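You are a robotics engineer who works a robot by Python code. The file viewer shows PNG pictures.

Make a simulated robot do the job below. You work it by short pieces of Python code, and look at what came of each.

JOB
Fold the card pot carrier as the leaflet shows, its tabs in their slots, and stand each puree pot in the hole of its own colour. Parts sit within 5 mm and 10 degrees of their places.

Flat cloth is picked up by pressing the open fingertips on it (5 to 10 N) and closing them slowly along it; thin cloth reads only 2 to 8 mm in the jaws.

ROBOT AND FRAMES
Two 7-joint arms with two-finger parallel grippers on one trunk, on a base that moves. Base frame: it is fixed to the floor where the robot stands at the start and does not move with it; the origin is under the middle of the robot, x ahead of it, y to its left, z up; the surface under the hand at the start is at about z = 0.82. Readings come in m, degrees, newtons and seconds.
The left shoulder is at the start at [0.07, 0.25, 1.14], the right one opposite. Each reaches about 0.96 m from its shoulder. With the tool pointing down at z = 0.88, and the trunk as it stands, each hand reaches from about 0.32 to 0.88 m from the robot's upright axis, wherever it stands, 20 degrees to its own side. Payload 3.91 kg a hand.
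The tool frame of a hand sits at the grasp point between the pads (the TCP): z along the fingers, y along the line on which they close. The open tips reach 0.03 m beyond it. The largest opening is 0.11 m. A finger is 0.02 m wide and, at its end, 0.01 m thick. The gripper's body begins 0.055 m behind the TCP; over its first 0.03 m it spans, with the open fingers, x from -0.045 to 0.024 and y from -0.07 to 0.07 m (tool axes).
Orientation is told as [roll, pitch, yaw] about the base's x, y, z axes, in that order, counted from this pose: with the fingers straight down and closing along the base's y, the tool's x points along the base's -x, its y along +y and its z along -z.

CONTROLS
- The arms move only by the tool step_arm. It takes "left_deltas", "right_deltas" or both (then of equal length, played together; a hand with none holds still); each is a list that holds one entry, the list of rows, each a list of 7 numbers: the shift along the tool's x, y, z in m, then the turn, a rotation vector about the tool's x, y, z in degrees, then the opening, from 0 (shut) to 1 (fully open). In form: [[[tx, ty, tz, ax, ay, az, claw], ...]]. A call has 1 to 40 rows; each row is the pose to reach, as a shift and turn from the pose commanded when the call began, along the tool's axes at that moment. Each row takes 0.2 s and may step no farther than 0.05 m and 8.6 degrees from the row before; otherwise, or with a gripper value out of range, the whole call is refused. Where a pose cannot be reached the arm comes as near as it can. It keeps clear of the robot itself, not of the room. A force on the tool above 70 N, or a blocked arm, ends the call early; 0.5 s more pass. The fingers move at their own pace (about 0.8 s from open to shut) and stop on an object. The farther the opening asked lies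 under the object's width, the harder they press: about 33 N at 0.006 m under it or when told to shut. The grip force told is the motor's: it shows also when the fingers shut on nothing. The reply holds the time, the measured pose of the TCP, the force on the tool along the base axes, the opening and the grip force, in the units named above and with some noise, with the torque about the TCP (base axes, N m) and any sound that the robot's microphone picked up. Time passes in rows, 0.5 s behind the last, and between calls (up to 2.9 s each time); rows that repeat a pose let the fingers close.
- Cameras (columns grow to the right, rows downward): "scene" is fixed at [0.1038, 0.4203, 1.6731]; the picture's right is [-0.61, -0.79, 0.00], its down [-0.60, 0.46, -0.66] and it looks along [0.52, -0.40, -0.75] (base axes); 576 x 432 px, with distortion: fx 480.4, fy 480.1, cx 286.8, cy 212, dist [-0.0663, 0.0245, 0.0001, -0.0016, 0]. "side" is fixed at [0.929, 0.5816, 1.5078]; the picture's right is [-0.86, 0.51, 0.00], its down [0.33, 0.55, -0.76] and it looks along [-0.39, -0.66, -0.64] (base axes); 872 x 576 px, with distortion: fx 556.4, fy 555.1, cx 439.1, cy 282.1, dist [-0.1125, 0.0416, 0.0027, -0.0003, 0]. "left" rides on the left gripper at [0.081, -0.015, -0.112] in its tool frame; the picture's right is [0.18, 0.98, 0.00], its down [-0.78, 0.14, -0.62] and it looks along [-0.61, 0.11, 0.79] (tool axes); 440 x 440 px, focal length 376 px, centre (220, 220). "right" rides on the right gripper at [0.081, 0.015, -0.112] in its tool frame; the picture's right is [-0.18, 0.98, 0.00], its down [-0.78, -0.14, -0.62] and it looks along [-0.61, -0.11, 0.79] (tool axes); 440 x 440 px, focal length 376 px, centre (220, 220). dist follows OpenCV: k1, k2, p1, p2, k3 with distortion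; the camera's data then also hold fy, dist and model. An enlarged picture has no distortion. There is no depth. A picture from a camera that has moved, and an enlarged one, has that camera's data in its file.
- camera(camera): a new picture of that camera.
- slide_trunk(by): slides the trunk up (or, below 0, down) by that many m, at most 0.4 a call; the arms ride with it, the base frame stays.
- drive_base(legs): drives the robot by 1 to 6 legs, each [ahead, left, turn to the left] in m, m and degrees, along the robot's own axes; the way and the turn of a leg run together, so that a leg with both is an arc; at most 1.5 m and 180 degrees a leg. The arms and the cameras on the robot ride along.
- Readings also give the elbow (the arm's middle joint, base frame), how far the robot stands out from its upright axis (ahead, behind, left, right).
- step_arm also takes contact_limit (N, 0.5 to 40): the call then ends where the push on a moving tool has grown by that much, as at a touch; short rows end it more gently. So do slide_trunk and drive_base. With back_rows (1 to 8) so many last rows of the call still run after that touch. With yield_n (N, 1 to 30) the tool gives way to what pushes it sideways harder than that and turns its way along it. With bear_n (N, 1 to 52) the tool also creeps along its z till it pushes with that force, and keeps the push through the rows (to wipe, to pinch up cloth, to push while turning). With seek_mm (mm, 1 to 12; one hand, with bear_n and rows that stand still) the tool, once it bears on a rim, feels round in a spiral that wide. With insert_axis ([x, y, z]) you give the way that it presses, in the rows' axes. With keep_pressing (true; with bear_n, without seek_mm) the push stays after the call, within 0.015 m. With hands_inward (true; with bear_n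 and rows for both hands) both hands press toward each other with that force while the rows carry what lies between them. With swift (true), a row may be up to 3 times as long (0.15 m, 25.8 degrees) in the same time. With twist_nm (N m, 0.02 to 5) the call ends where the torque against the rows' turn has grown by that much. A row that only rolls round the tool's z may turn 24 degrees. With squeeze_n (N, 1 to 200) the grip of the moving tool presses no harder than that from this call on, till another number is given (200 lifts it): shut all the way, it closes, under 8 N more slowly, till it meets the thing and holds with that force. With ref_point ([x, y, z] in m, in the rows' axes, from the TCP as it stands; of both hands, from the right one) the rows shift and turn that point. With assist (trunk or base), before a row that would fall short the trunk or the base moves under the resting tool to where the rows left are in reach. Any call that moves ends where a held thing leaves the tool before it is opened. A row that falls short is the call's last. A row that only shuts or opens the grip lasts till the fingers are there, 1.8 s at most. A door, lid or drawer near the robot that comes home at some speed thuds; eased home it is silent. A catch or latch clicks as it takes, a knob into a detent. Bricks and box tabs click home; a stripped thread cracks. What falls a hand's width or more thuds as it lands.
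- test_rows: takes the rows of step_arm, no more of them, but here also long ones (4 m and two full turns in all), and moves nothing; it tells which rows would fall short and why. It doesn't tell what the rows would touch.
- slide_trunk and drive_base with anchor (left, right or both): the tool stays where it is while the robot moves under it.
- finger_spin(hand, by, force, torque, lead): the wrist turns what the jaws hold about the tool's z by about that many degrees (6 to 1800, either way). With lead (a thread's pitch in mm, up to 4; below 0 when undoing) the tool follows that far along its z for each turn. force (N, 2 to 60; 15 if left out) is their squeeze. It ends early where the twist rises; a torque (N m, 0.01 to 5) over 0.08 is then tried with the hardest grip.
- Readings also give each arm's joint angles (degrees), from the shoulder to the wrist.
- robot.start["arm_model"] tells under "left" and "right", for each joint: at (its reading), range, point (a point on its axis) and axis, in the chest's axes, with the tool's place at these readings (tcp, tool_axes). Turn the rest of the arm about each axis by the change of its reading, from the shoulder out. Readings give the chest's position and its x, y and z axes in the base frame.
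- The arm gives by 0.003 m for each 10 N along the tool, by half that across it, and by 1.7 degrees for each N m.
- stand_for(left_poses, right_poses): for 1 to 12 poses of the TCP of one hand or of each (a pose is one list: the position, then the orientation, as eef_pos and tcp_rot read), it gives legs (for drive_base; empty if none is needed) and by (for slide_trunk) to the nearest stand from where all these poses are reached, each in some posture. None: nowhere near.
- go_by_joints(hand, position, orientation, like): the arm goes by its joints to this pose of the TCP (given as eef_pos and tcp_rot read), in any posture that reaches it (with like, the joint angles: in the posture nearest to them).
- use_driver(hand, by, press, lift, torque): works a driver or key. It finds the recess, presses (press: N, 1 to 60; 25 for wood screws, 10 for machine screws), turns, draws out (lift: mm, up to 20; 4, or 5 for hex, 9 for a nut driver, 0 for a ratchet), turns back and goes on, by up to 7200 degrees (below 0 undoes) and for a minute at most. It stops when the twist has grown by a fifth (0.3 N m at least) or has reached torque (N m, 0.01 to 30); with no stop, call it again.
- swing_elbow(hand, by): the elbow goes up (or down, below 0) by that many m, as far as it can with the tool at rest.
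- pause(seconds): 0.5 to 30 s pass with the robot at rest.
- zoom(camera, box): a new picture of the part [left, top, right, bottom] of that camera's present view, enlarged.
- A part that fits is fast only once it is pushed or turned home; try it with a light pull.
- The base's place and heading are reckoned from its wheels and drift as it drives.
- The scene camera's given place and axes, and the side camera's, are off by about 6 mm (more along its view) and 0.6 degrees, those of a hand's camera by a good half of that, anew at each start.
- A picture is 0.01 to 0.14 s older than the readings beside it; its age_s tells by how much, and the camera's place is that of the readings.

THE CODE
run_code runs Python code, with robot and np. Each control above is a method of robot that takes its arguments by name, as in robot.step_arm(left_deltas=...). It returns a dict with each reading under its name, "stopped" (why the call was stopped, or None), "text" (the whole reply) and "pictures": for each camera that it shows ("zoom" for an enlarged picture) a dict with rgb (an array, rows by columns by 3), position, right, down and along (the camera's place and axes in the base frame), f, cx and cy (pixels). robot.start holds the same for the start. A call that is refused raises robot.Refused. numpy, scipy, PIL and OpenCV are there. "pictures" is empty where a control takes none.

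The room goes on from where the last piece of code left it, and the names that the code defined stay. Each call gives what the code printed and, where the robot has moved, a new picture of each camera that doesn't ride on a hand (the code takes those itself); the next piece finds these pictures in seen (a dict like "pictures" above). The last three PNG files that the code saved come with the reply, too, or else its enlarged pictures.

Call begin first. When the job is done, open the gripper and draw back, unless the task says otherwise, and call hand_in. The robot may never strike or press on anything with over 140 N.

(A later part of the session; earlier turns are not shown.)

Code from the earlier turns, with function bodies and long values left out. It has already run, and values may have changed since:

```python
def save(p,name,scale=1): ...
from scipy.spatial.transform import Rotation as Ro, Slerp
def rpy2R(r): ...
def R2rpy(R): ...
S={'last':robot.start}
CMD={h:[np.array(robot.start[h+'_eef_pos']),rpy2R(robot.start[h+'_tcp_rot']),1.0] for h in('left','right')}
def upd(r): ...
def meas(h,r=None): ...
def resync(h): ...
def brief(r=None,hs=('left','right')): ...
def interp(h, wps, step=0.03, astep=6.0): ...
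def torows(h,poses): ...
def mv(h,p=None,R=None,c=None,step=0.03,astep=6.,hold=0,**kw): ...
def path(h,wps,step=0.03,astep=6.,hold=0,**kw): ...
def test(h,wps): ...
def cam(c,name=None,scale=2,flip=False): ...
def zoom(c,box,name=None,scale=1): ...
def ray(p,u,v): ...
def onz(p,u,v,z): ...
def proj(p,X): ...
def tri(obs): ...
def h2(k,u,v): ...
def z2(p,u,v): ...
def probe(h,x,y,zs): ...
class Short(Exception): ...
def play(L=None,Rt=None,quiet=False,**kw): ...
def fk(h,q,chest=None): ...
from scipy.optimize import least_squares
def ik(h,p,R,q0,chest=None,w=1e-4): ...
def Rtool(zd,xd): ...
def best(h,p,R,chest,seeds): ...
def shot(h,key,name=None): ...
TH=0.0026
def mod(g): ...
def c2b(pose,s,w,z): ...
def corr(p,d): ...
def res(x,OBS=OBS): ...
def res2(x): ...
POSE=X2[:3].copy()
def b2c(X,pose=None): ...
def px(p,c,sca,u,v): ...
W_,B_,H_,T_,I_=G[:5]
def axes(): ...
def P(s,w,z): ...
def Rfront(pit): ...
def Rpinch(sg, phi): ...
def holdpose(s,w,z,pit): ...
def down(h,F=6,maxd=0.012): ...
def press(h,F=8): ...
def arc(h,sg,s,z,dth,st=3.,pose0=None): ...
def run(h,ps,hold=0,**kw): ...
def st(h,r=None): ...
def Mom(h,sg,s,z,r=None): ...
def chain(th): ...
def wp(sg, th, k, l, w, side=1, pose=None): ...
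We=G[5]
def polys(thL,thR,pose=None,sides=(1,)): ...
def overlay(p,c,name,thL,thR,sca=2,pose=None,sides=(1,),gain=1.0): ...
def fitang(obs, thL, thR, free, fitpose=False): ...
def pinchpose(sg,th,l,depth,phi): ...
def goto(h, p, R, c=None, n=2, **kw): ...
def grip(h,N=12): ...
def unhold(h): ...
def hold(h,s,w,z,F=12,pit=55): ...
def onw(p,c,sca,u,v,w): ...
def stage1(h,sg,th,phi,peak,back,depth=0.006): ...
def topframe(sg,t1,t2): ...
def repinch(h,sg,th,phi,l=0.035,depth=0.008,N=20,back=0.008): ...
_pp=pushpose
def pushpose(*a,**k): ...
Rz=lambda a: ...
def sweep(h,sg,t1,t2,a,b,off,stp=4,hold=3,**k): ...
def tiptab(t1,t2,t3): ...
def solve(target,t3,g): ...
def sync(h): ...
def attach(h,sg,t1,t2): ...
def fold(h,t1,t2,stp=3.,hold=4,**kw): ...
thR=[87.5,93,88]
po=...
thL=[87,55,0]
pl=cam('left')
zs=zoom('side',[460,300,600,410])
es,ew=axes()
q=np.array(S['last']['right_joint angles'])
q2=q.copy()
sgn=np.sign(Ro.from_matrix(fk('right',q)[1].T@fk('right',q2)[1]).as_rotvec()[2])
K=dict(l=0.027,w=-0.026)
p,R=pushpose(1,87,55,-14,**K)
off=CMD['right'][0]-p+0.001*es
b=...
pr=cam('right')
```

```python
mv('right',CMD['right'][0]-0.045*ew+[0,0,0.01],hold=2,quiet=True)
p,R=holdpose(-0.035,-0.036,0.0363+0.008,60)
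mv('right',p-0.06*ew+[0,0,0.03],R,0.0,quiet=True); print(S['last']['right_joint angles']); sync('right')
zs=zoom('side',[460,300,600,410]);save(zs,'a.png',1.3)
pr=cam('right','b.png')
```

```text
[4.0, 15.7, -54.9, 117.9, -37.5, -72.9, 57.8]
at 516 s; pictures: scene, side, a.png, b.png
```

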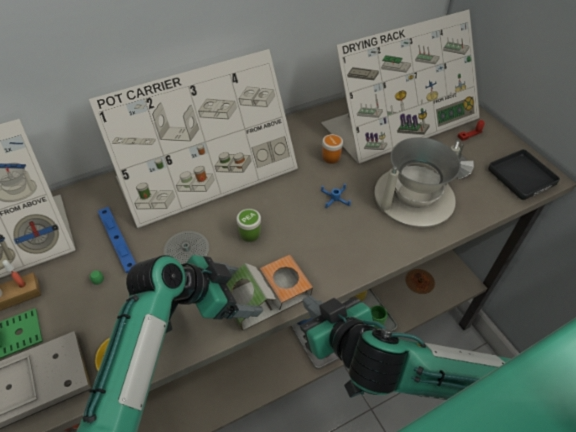

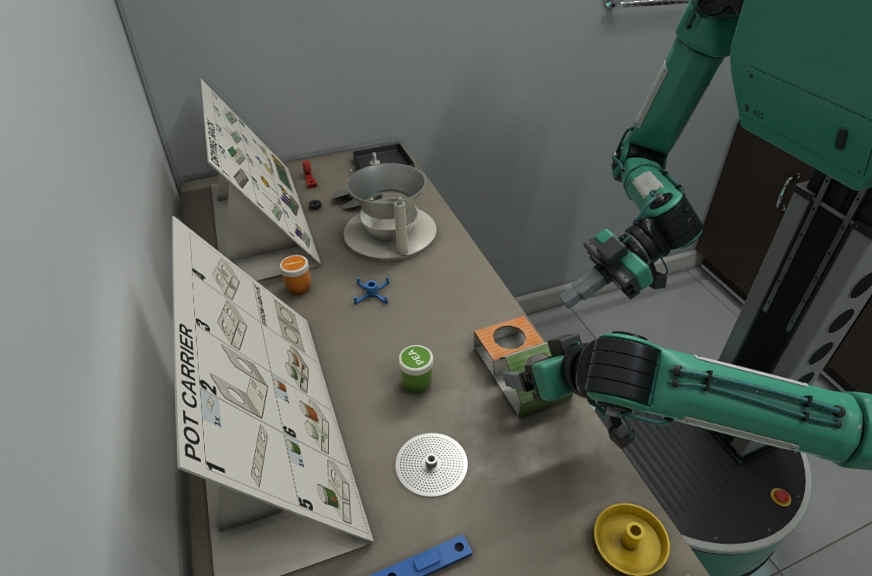

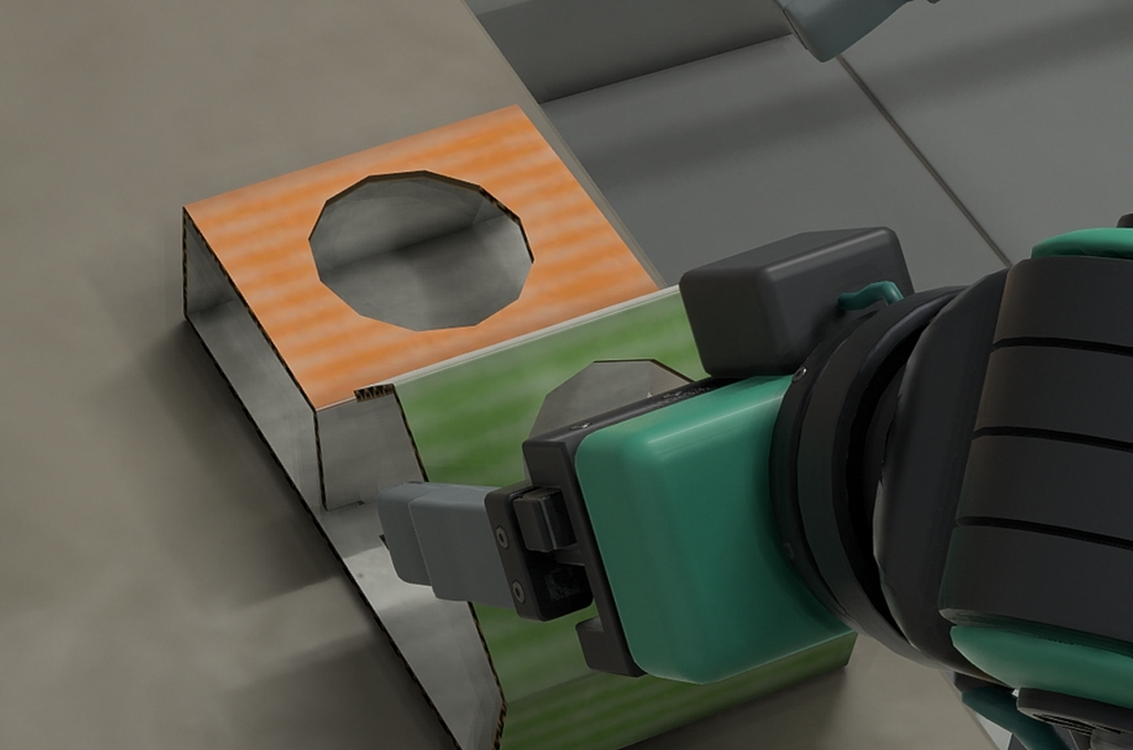

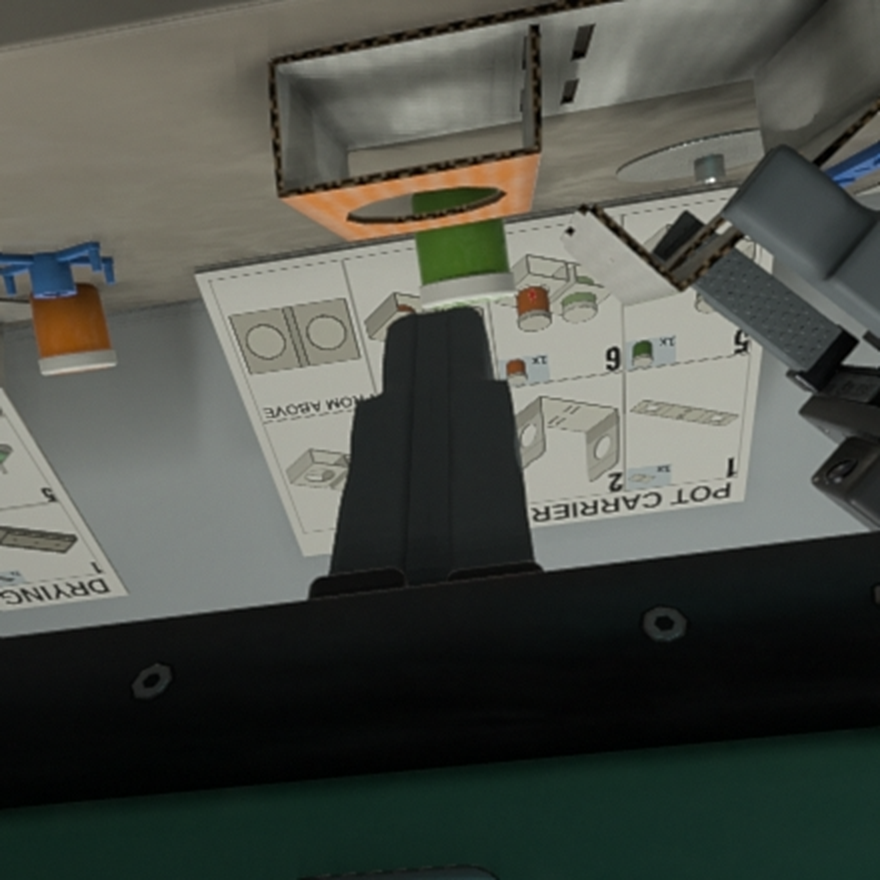

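```python
t,po=fitang([(zs,'side',1.3,(184,207),(-1,1,0,W_/2,-1)),(zs,'side',1.3,(517,104),(-1,1,0,-W_/2,-1)),(zs,'side',1.3,(317,410),(-1,1,T_,W_/2,-1)),(zs,'side',1.3,(326,511),(-1,2,I_,We/2,-1)),(zs,'side',1.3,(847,664),(1,0,0,-W_/2,-1)),(zs,'side',1.3,(394,386),(1,1,T_,W_/2,-1)),(zs,'side',1.3,(507,705),(1,1,0,W_/2,-1)),
(pr,'right',2,(682,289),(1,1,T_,-W_/2,-1)),(pr,'right',2,(591,208),(1,2,I_,-We/2,-1)),(pr,'right',2,(279,196),(-1,1,0,-W_/2,-1)),(pr,'right',2,(541,151),(-1,1,T_,-W_/2,-1))],[92,50,92],thR,[0,1,2,3,4,5],True)
print(b2c(np.r_[po[:2],0])); POSE[:]=po; thL=list(t[:3]); thR=list(t[3:])
hold('right',-0.033,-0.036,0.0363,9,pit=60)
st('left')
pr=cam('right');overlay(pr,'right','a.png',thL,thR,sides=(-1,),gain=1.3)
```

```text
angles [85.8 58.3 89.1 87.2 93.5 85.7] pose [ 0.529   0.1391 -8.1784] res [ 2.9  0.8  2.7  2.4 -1.1  0.2 -1.2  0.9 -0.8  0.8  2.2  3.5 -0.7 -1.9  0.2  3.2 -2.  -1.9  1.3  3.6 -5.   1.6]
[ 0.002   0.     -0.8204]
right t 523.1 p [0.4681, 0.1149, 0.8801] rot [0.5, -60.9, -8.8] F [-0.5, -0.4, 8.8] T [0.02, -0.17, 0.02] w 0.0001 g 25.4
chest axes: [[0.9872, -0.1596, -0.0024], [0.1596, 0.9872, -0.0005], [0.0024, 0.0001, 1.0]]
left tip [ 0.0418 -0.0006  0.051 ] cmdtip [ 0.0416 -0.0009  0.0503] F(s,w,z) [1.  0.5 0.4] Tw -0.001 w 0.091 g 19.0 | other F [-0.5, -0.4, 8.8]
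at 523 s; pictures: scene, side, a.png
```

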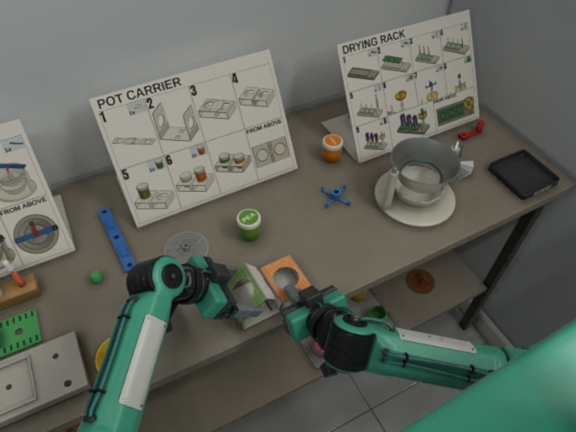

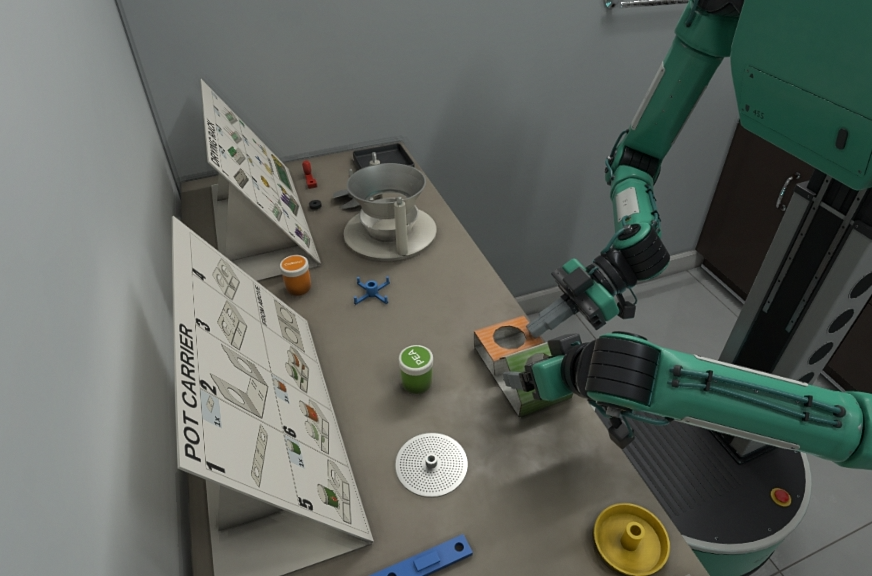

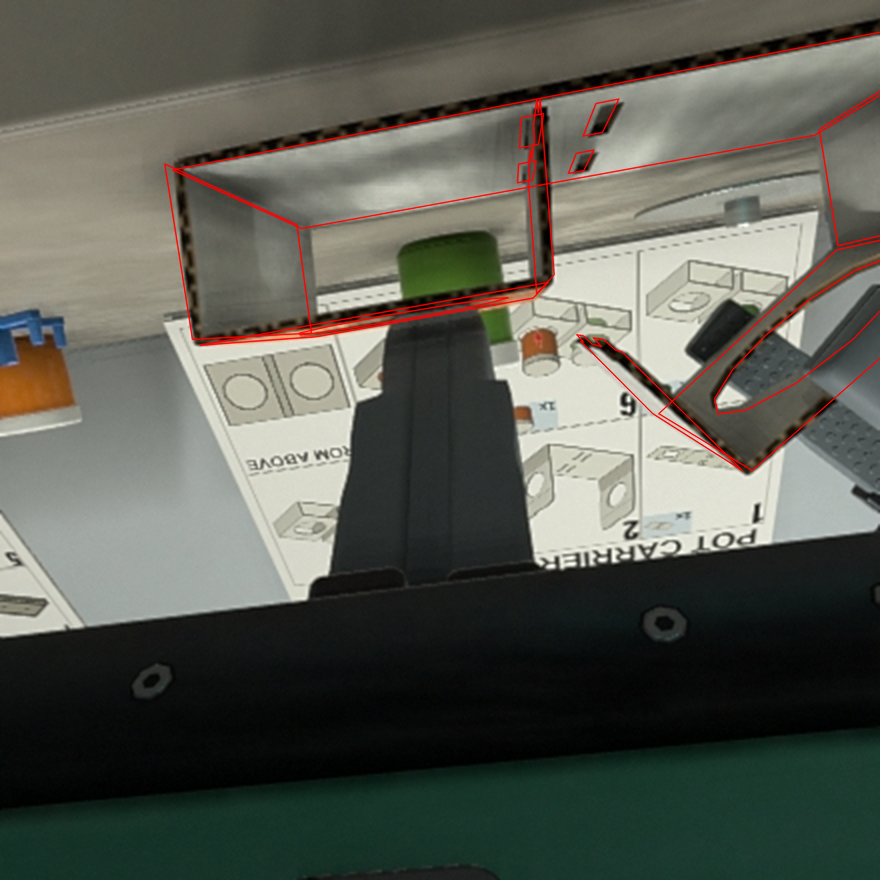

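```python
attach('left',1,thL[0],thL[1]); r3=89.3
t=solve(np.array([0.0073,TH+0.0075]),r3,[85,90]);print(t)
fold('left',84,75,2);fold('left',*map(float,t.round(1)),stp=2)
zr=zoom('right',[250,25,340,115]); save(zr,'a.png',2)
pr=cam('right');overlay(pr,'right','b.png',[*t,r3],thR,sides=(-1,),gain=1.3)
```

```text
[82.3578 89.2292]
(84, 75) left tip [ 0.0394 -0.001   0.0407] cmdtip [ 0.0398 -0.0009  0.04  ] F(s,w,z) [-1.9 -0.4  0.1] Tw -0.085 w 0.091 g 18.7 | other F [0.2, 0.1, 10.9]
(82.4, 89.2) left tip [ 0.0419 -0.0008  0.0329] cmdtip [ 0.0404 -0.0009  0.0308] F(s,w,z) [-1.1  0.1 -0.8] Tw -0.157 w 0.091 g 19.0 | other F [-0.4, 0.7, 9.9]
at 529 s; pictures: scene, side, a.png, b.png
```

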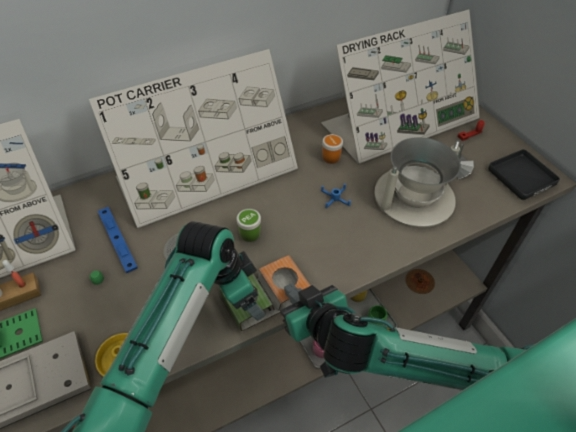

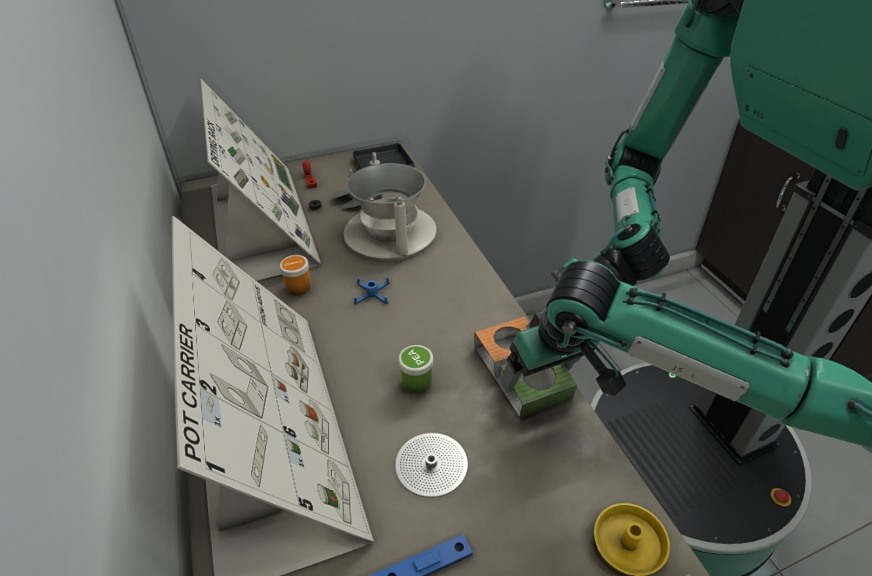

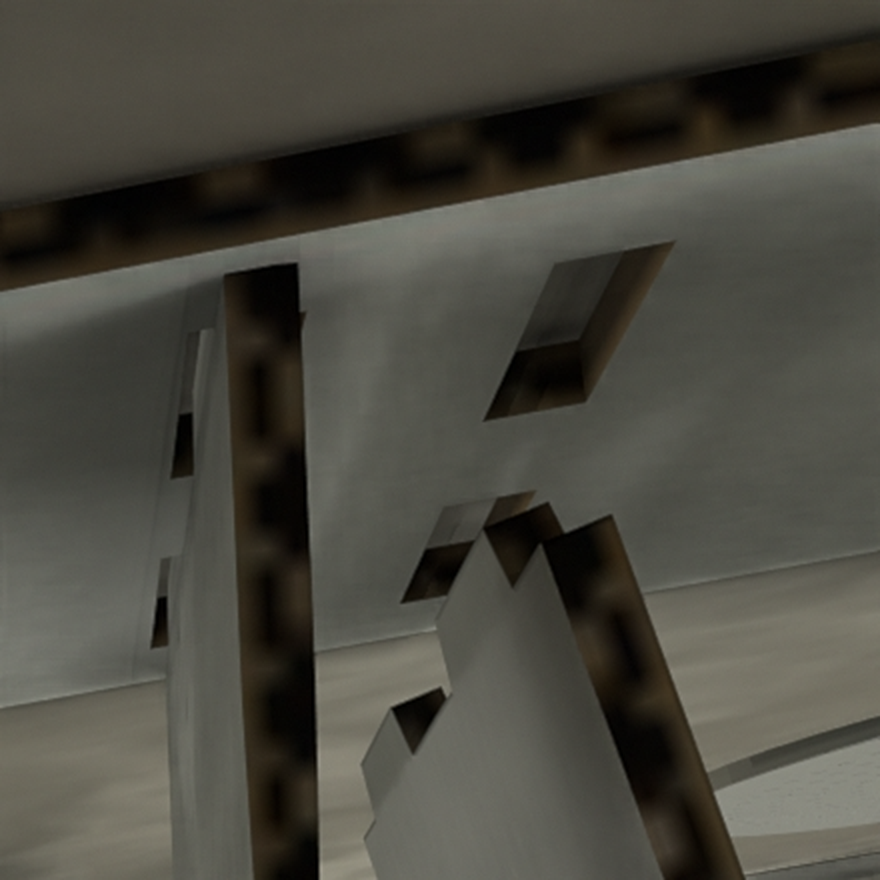

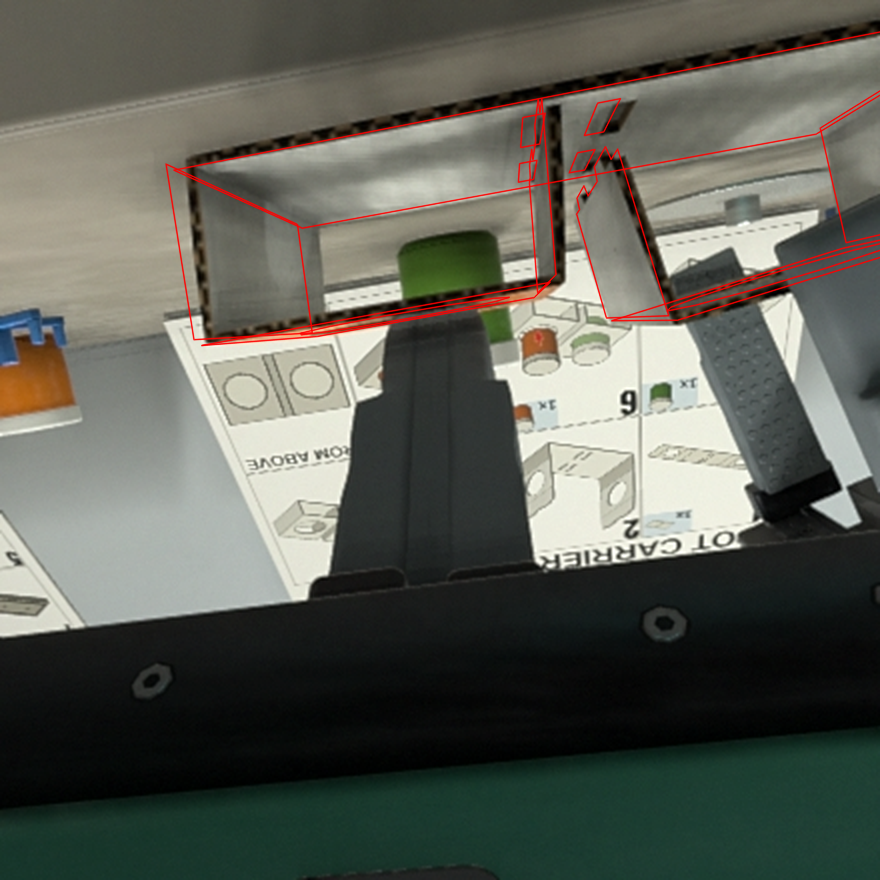

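```python
slot=(onw(zr,'right',2,553,264,-0.0348)+onw(zr,'right',2,676,240,-0.0348))/2
ta,tb=onw(zr,'right',2,484,530,-0.0318),onw(zr,'right',2,548,502,-0.0318); print(slot,ta-slot,tb-slot)
rel=(ta+tb)/2-slot
s_=least_squares(lambda x:(tiptab(x[0],x[1],r3)-[0.0073+rel[0],TH+rel[2]])*1000,[85,88]).x;print('implied',s_)
press('right',17)
zr=zoom('right',[250,25,340,115]); save(zr,'a.png',2)
```

```text
[ 0.0106 -0.0348  0.0035] [-0.0059  0.003   0.009 ] [-0.0033  0.003   0.0084]
implied [89.7151 81.1913]
right t 530.5 p [0.4682, 0.1152, 0.8796] rot [0.8, -61.4, -9.0] F [0.4, -0.5, 18.7] T [-0.04, -0.39, 0.05] w 0.0001 g 25.9
chest axes: [[0.9872, -0.1596, -0.002], [0.1596, 0.9872, -0.0004], [0.002, 0.0001, 1.0]]
at 531 s; pictures: scene, side, a.png
```

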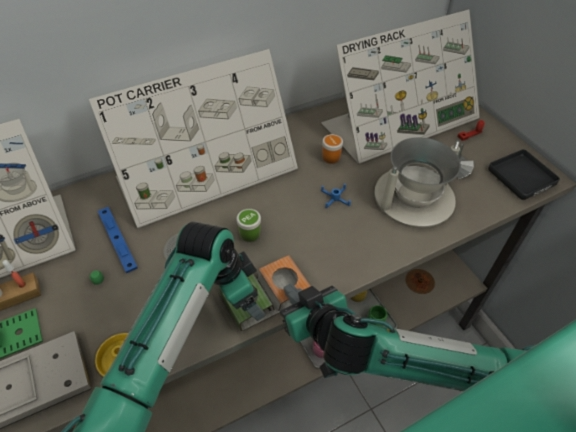

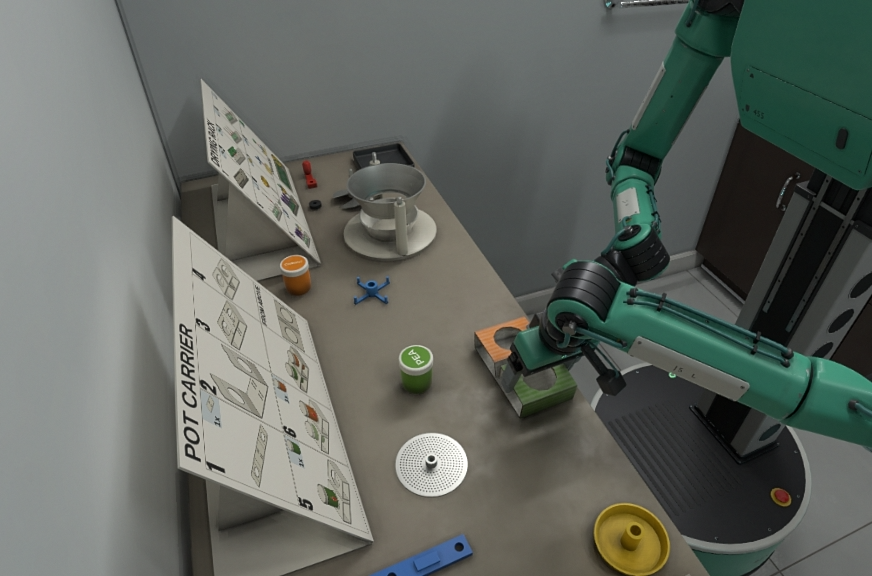

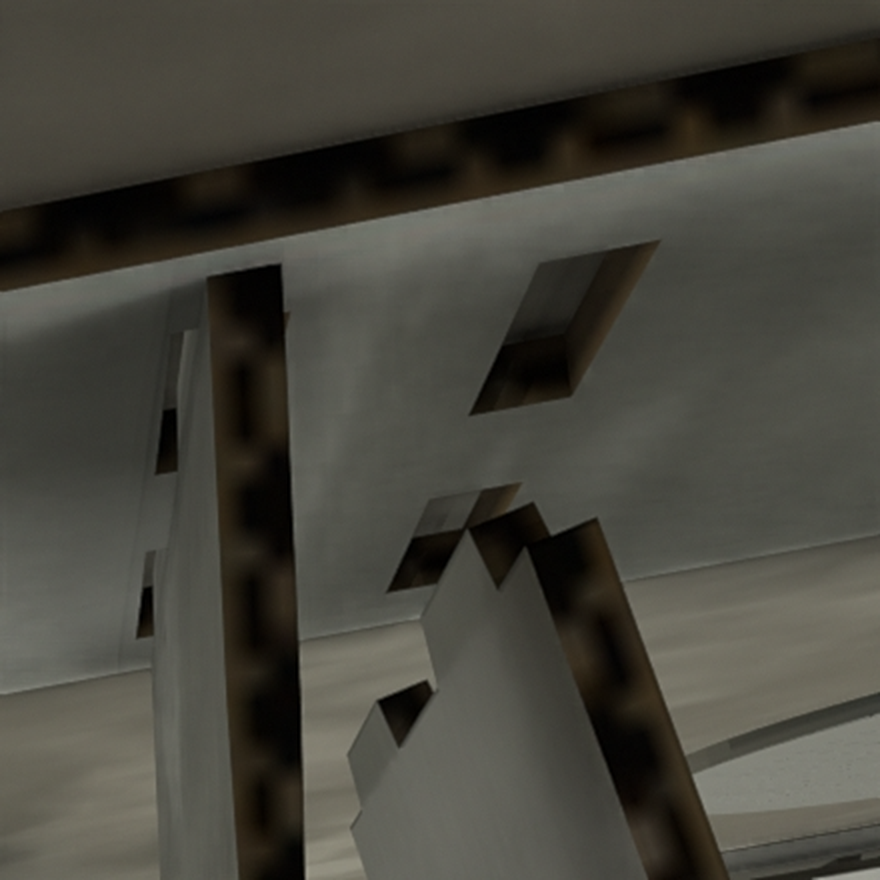

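```python
POSE[:2]+=0.003*axes()[0][:2]
attach('left',1,*s_)
t=solve(np.array([0.0073,TH+0.003]),r3,[85,90]);print(t)
fold('left',*map(float,t.round(2)),stp=1.5)
zr=zoom('right',[250,25,340,115]); save(zr,'a.png',2)
```

```text
[85.2994 89.9451]
(85.3, 89.95) left tip [ 0.0398 -0.0019  0.0283] cmdtip [ 0.0403 -0.0009  0.0279] F(s,w,z) [-2.5  1.4  0. ] Tw -0.207 w 0.091 g 19.2 | other F [0.7, 0.5, 16.5]
at 533 s; pictures: scene, side, a.png
```

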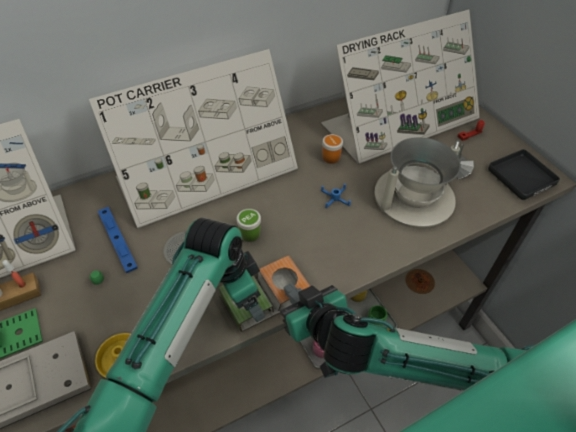

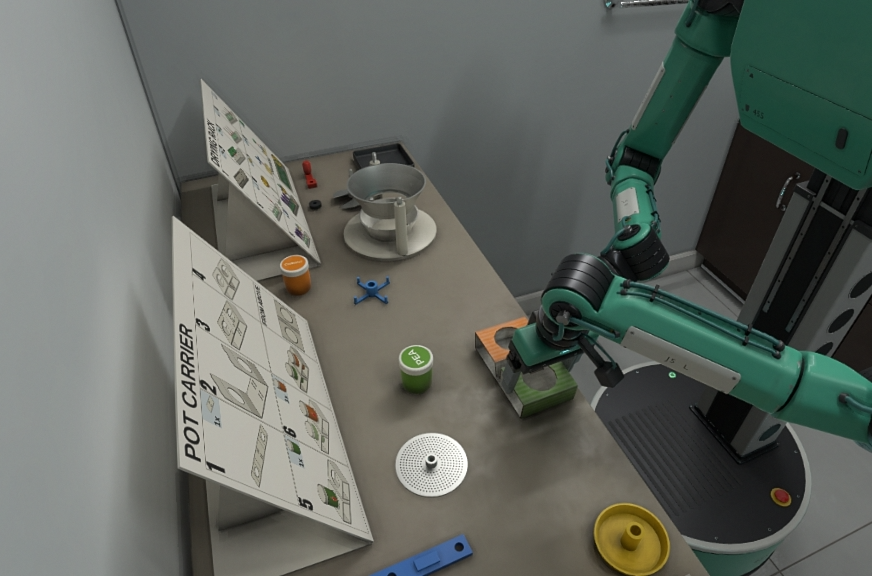

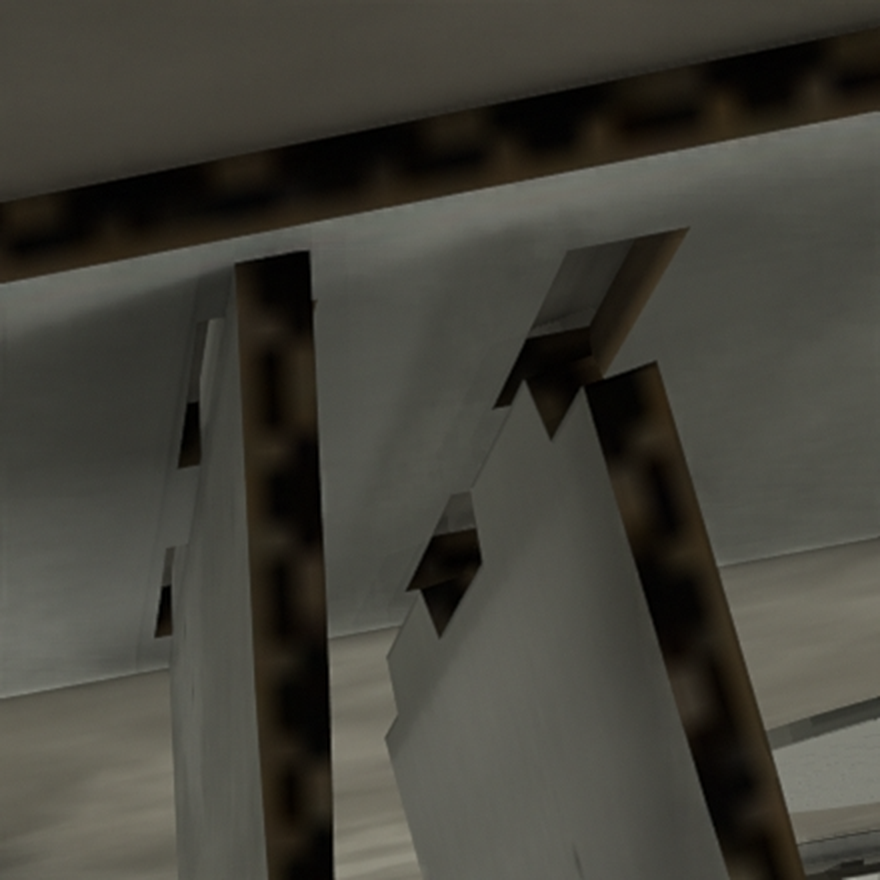

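```python
def relfrom(zr,s1,s2,tabinner):
    slot=(onw(zr,'right',2,*s1,-0.0348)+onw(zr,'right',2,*s2,-0.0348))/2
    rel=onw(zr,'right',2,*tabinner,-0.0318)+[0.0013,0,-0.0002]-slot
    s_=least_squares(lambda x:(tiptab(x[0],x[1],r3)-[0.0073+rel[0],TH+rel[2]])*1000,[85,88]).x;print(slot,rel,'implied',s_); return s_
s_=relfrom(zr,(567,251),(690,227),(524,378))
POSE[:2]+=0.0011*axes()[0][:2]
attach('left',1,*s_)
t=solve(np.array([0.0078,TH+0.0018]),r3,[85,90]);print(t)
fold('left',*map(float,t.round(2)),stp=1.5,hold=2)
zr=zoom('right',[250,25,340,115]); save(zr,'a.png',2)
```

```text
[ 0.0075 -0.0348  0.0038] [-0.0028  0.003   0.0036] implied [89.8565 85.0423]
[85.2914 90.9042]
(85.29, 90.9) left tip [ 0.0407 -0.0022  0.0265] cmdtip [ 0.042  -0.0009  0.0269] F(s,w,z) [-3.3 -0.3 -0.5] Tw -0.25 w 0.091 g 18.8 | other F [0.2, 0.5, 15.7]
at 534 s; pictures: scene, side, a.png
```

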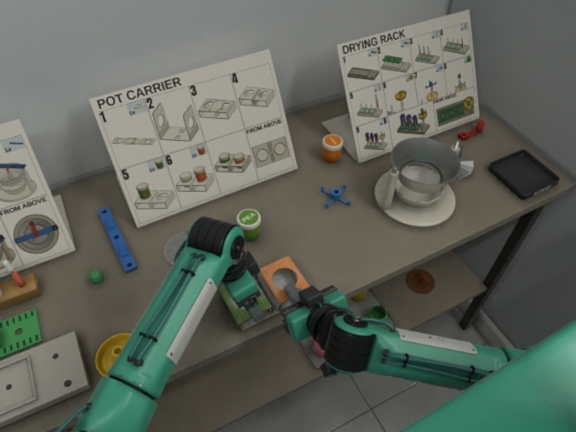

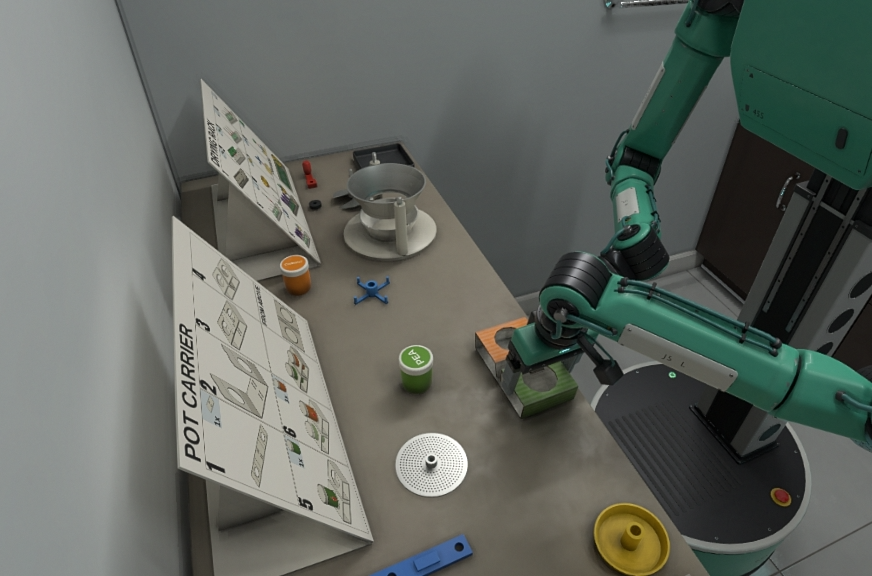

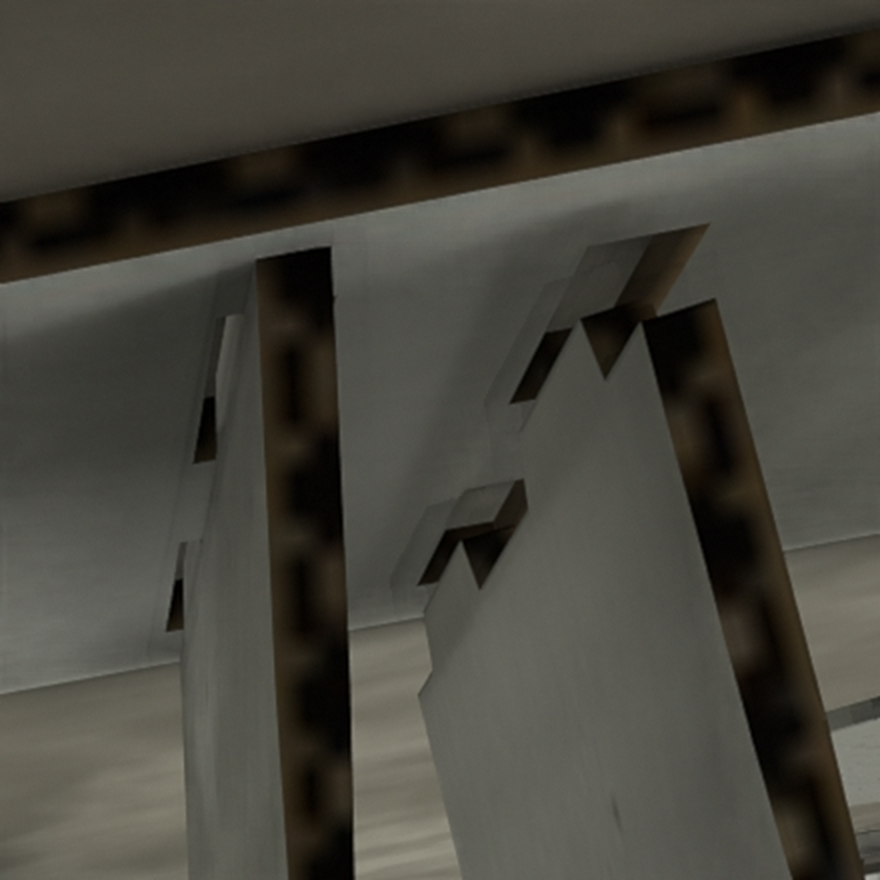

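```python
s_=relfrom(zr,(589,246),(711,223),(581,320))
POSE[:2]+=0.0008*axes()[0][:2]
attach('left',1,*s_)
for o,z in((0.0083,0.001),(0.0083,-0.001)):
    t=solve(np.array([o,TH+z]),r3,[85,90]); r=fold('left',*map(float,t.round(2)),stp=1.5,hold=2)
zr=zoom('right',[250,25,340,115]); save(zr,'a.png',2)
```

```text
[ 0.0072 -0.0348  0.0038] [-0.0012  0.003   0.0018] implied [88.2474 88.0333]
(85.01, 91.81) left tip [ 0.0414 -0.0018  0.0288] cmdtip [ 0.0432 -0.0009  0.0264] F(s,w,z) [-4.3  0.3 -0.2] Tw -0.205 w 0.091 g 19.4 | other F [-0.2, 0.8, 17.3]
(86.61, 91.87) left tip [ 0.0421 -0.0009  0.0277] cmdtip [ 0.0425 -0.0009  0.0254] F(s,w,z) [-2.3  0.9 -0.7] Tw -0.218 w 0.091 g 19.3 | other F [0.6, 0.2, 16.7]
at 536 s; pictures: scene, side, a.png
```

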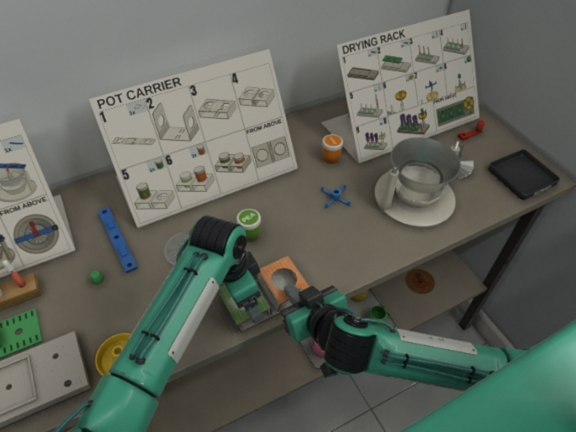

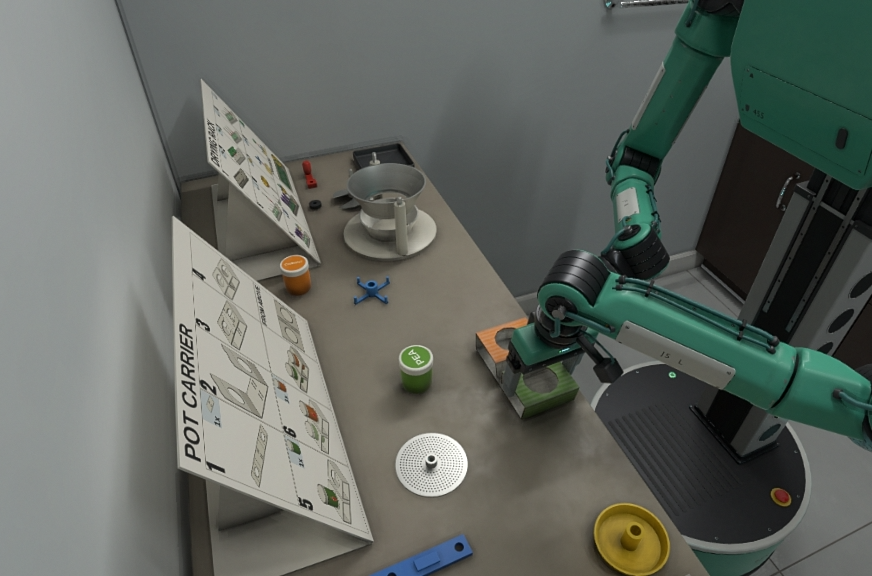

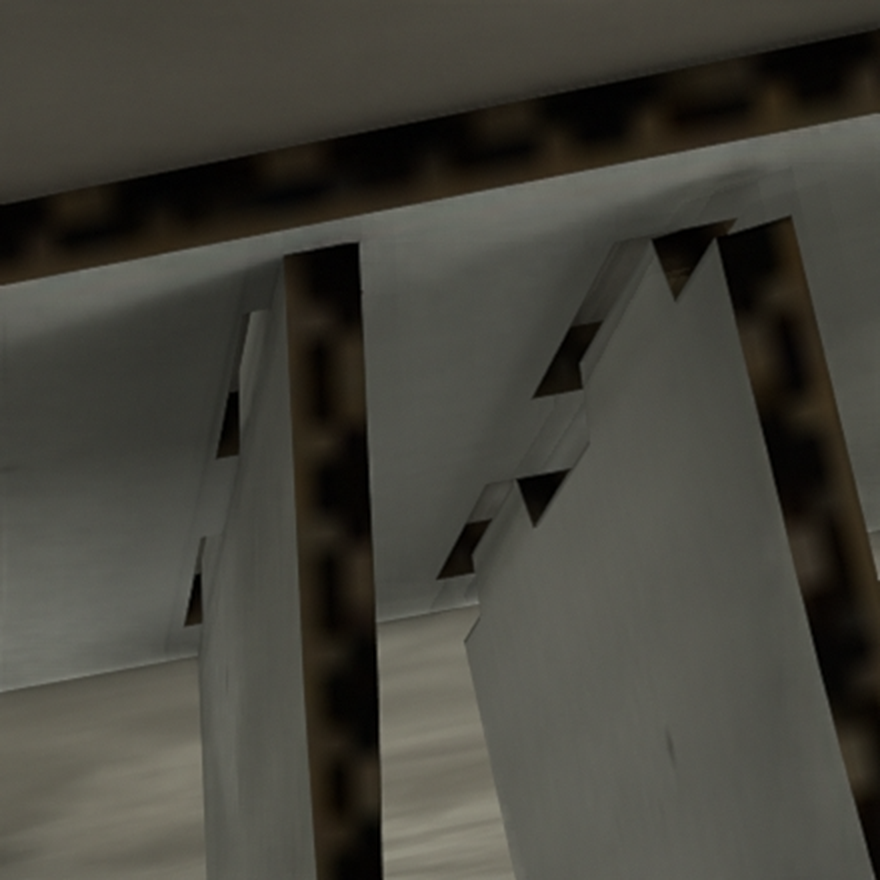

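```python
for o,z in((0.0079,-0.0022),(0.0077,-0.0034)):
    t=solve(np.array([o,TH+z]),r3,[85,90]); r=fold('left',*map(float,t.round(2)),stp=1.,hold=3)
zr=zoom('right',[250,25,340,115]); save(zr,'a.png',2)
```

```text
>> heard: click, click
(88.32, 91.18) left tip [ 0.0427 -0.0008  0.0261] cmdtip [ 0.0417 -0.0009  0.0248] F(s,w,z) [-0.3 -1.2 -0.4] Tw -0.182 w 0.091 g 19.4 | other F [-0.1, -0.1, 18.0]
(89.7, 90.8) left tip [0.0427 0.0006 0.0255] cmdtip [ 0.0411 -0.0009  0.0241] F(s,w,z) [ 1.7 -0.7 -0.5] Tw -0.123 w 0.091 g 19.2 | other F [0.4, 0.6, 17.3]
at 539 s; pictures: scene, side, a.png
```

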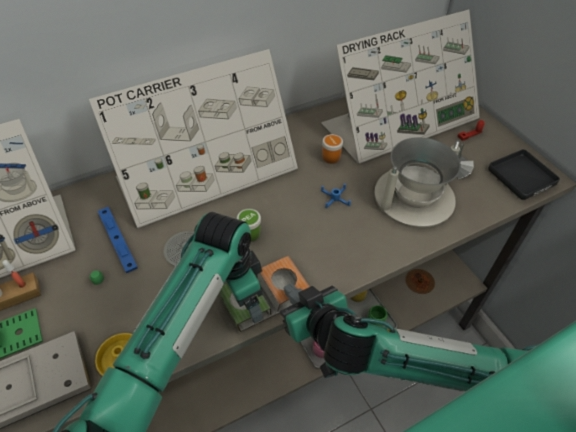

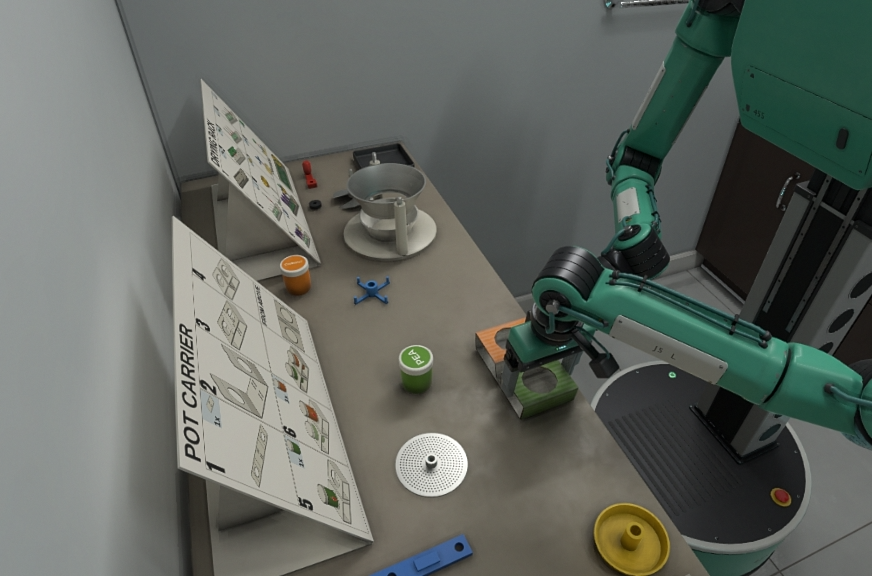

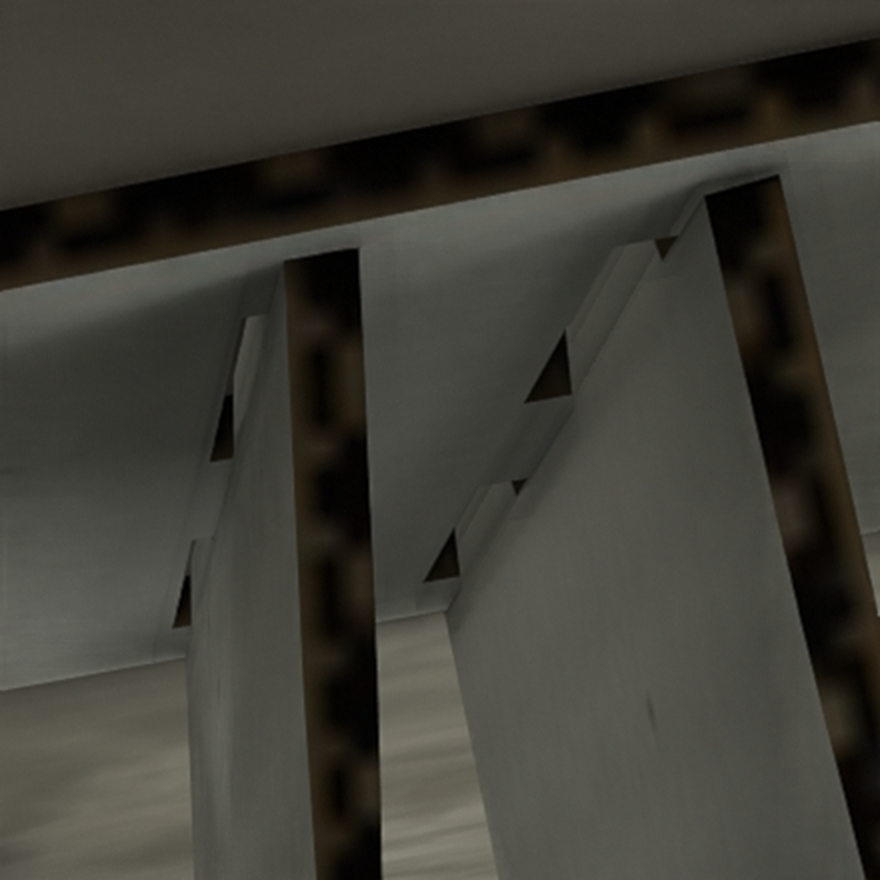

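```python
mv('left',c=1.0,hold=4,quiet=True)
mv('left',CMD['left'][0]+[0,0,0.06],hold=2,quiet=True)
mv('left',P(0.22,0,0.2),Rpinch(1,0),hold=2,quiet=True); sync('left')
unhold('right'); sync('right')
p,R=holdpose(0.0,-0.085,0.03,58); goto('right',p,R)
upd(robot.pause(seconds=3))
pr=cam('right'); zr=zoom('right',[60,30,400,200]); save(zr,'a.png',2.5)
zs=zoom('side',[455,305,605,425]);save(zs,'b.png',1.3)
zc_=zoom('scene',[215,245,325,330]);save(zc_,'c.png',2)
```

```text
at 553 s; pictures: scene, side, a.png, b.png, c.png
```

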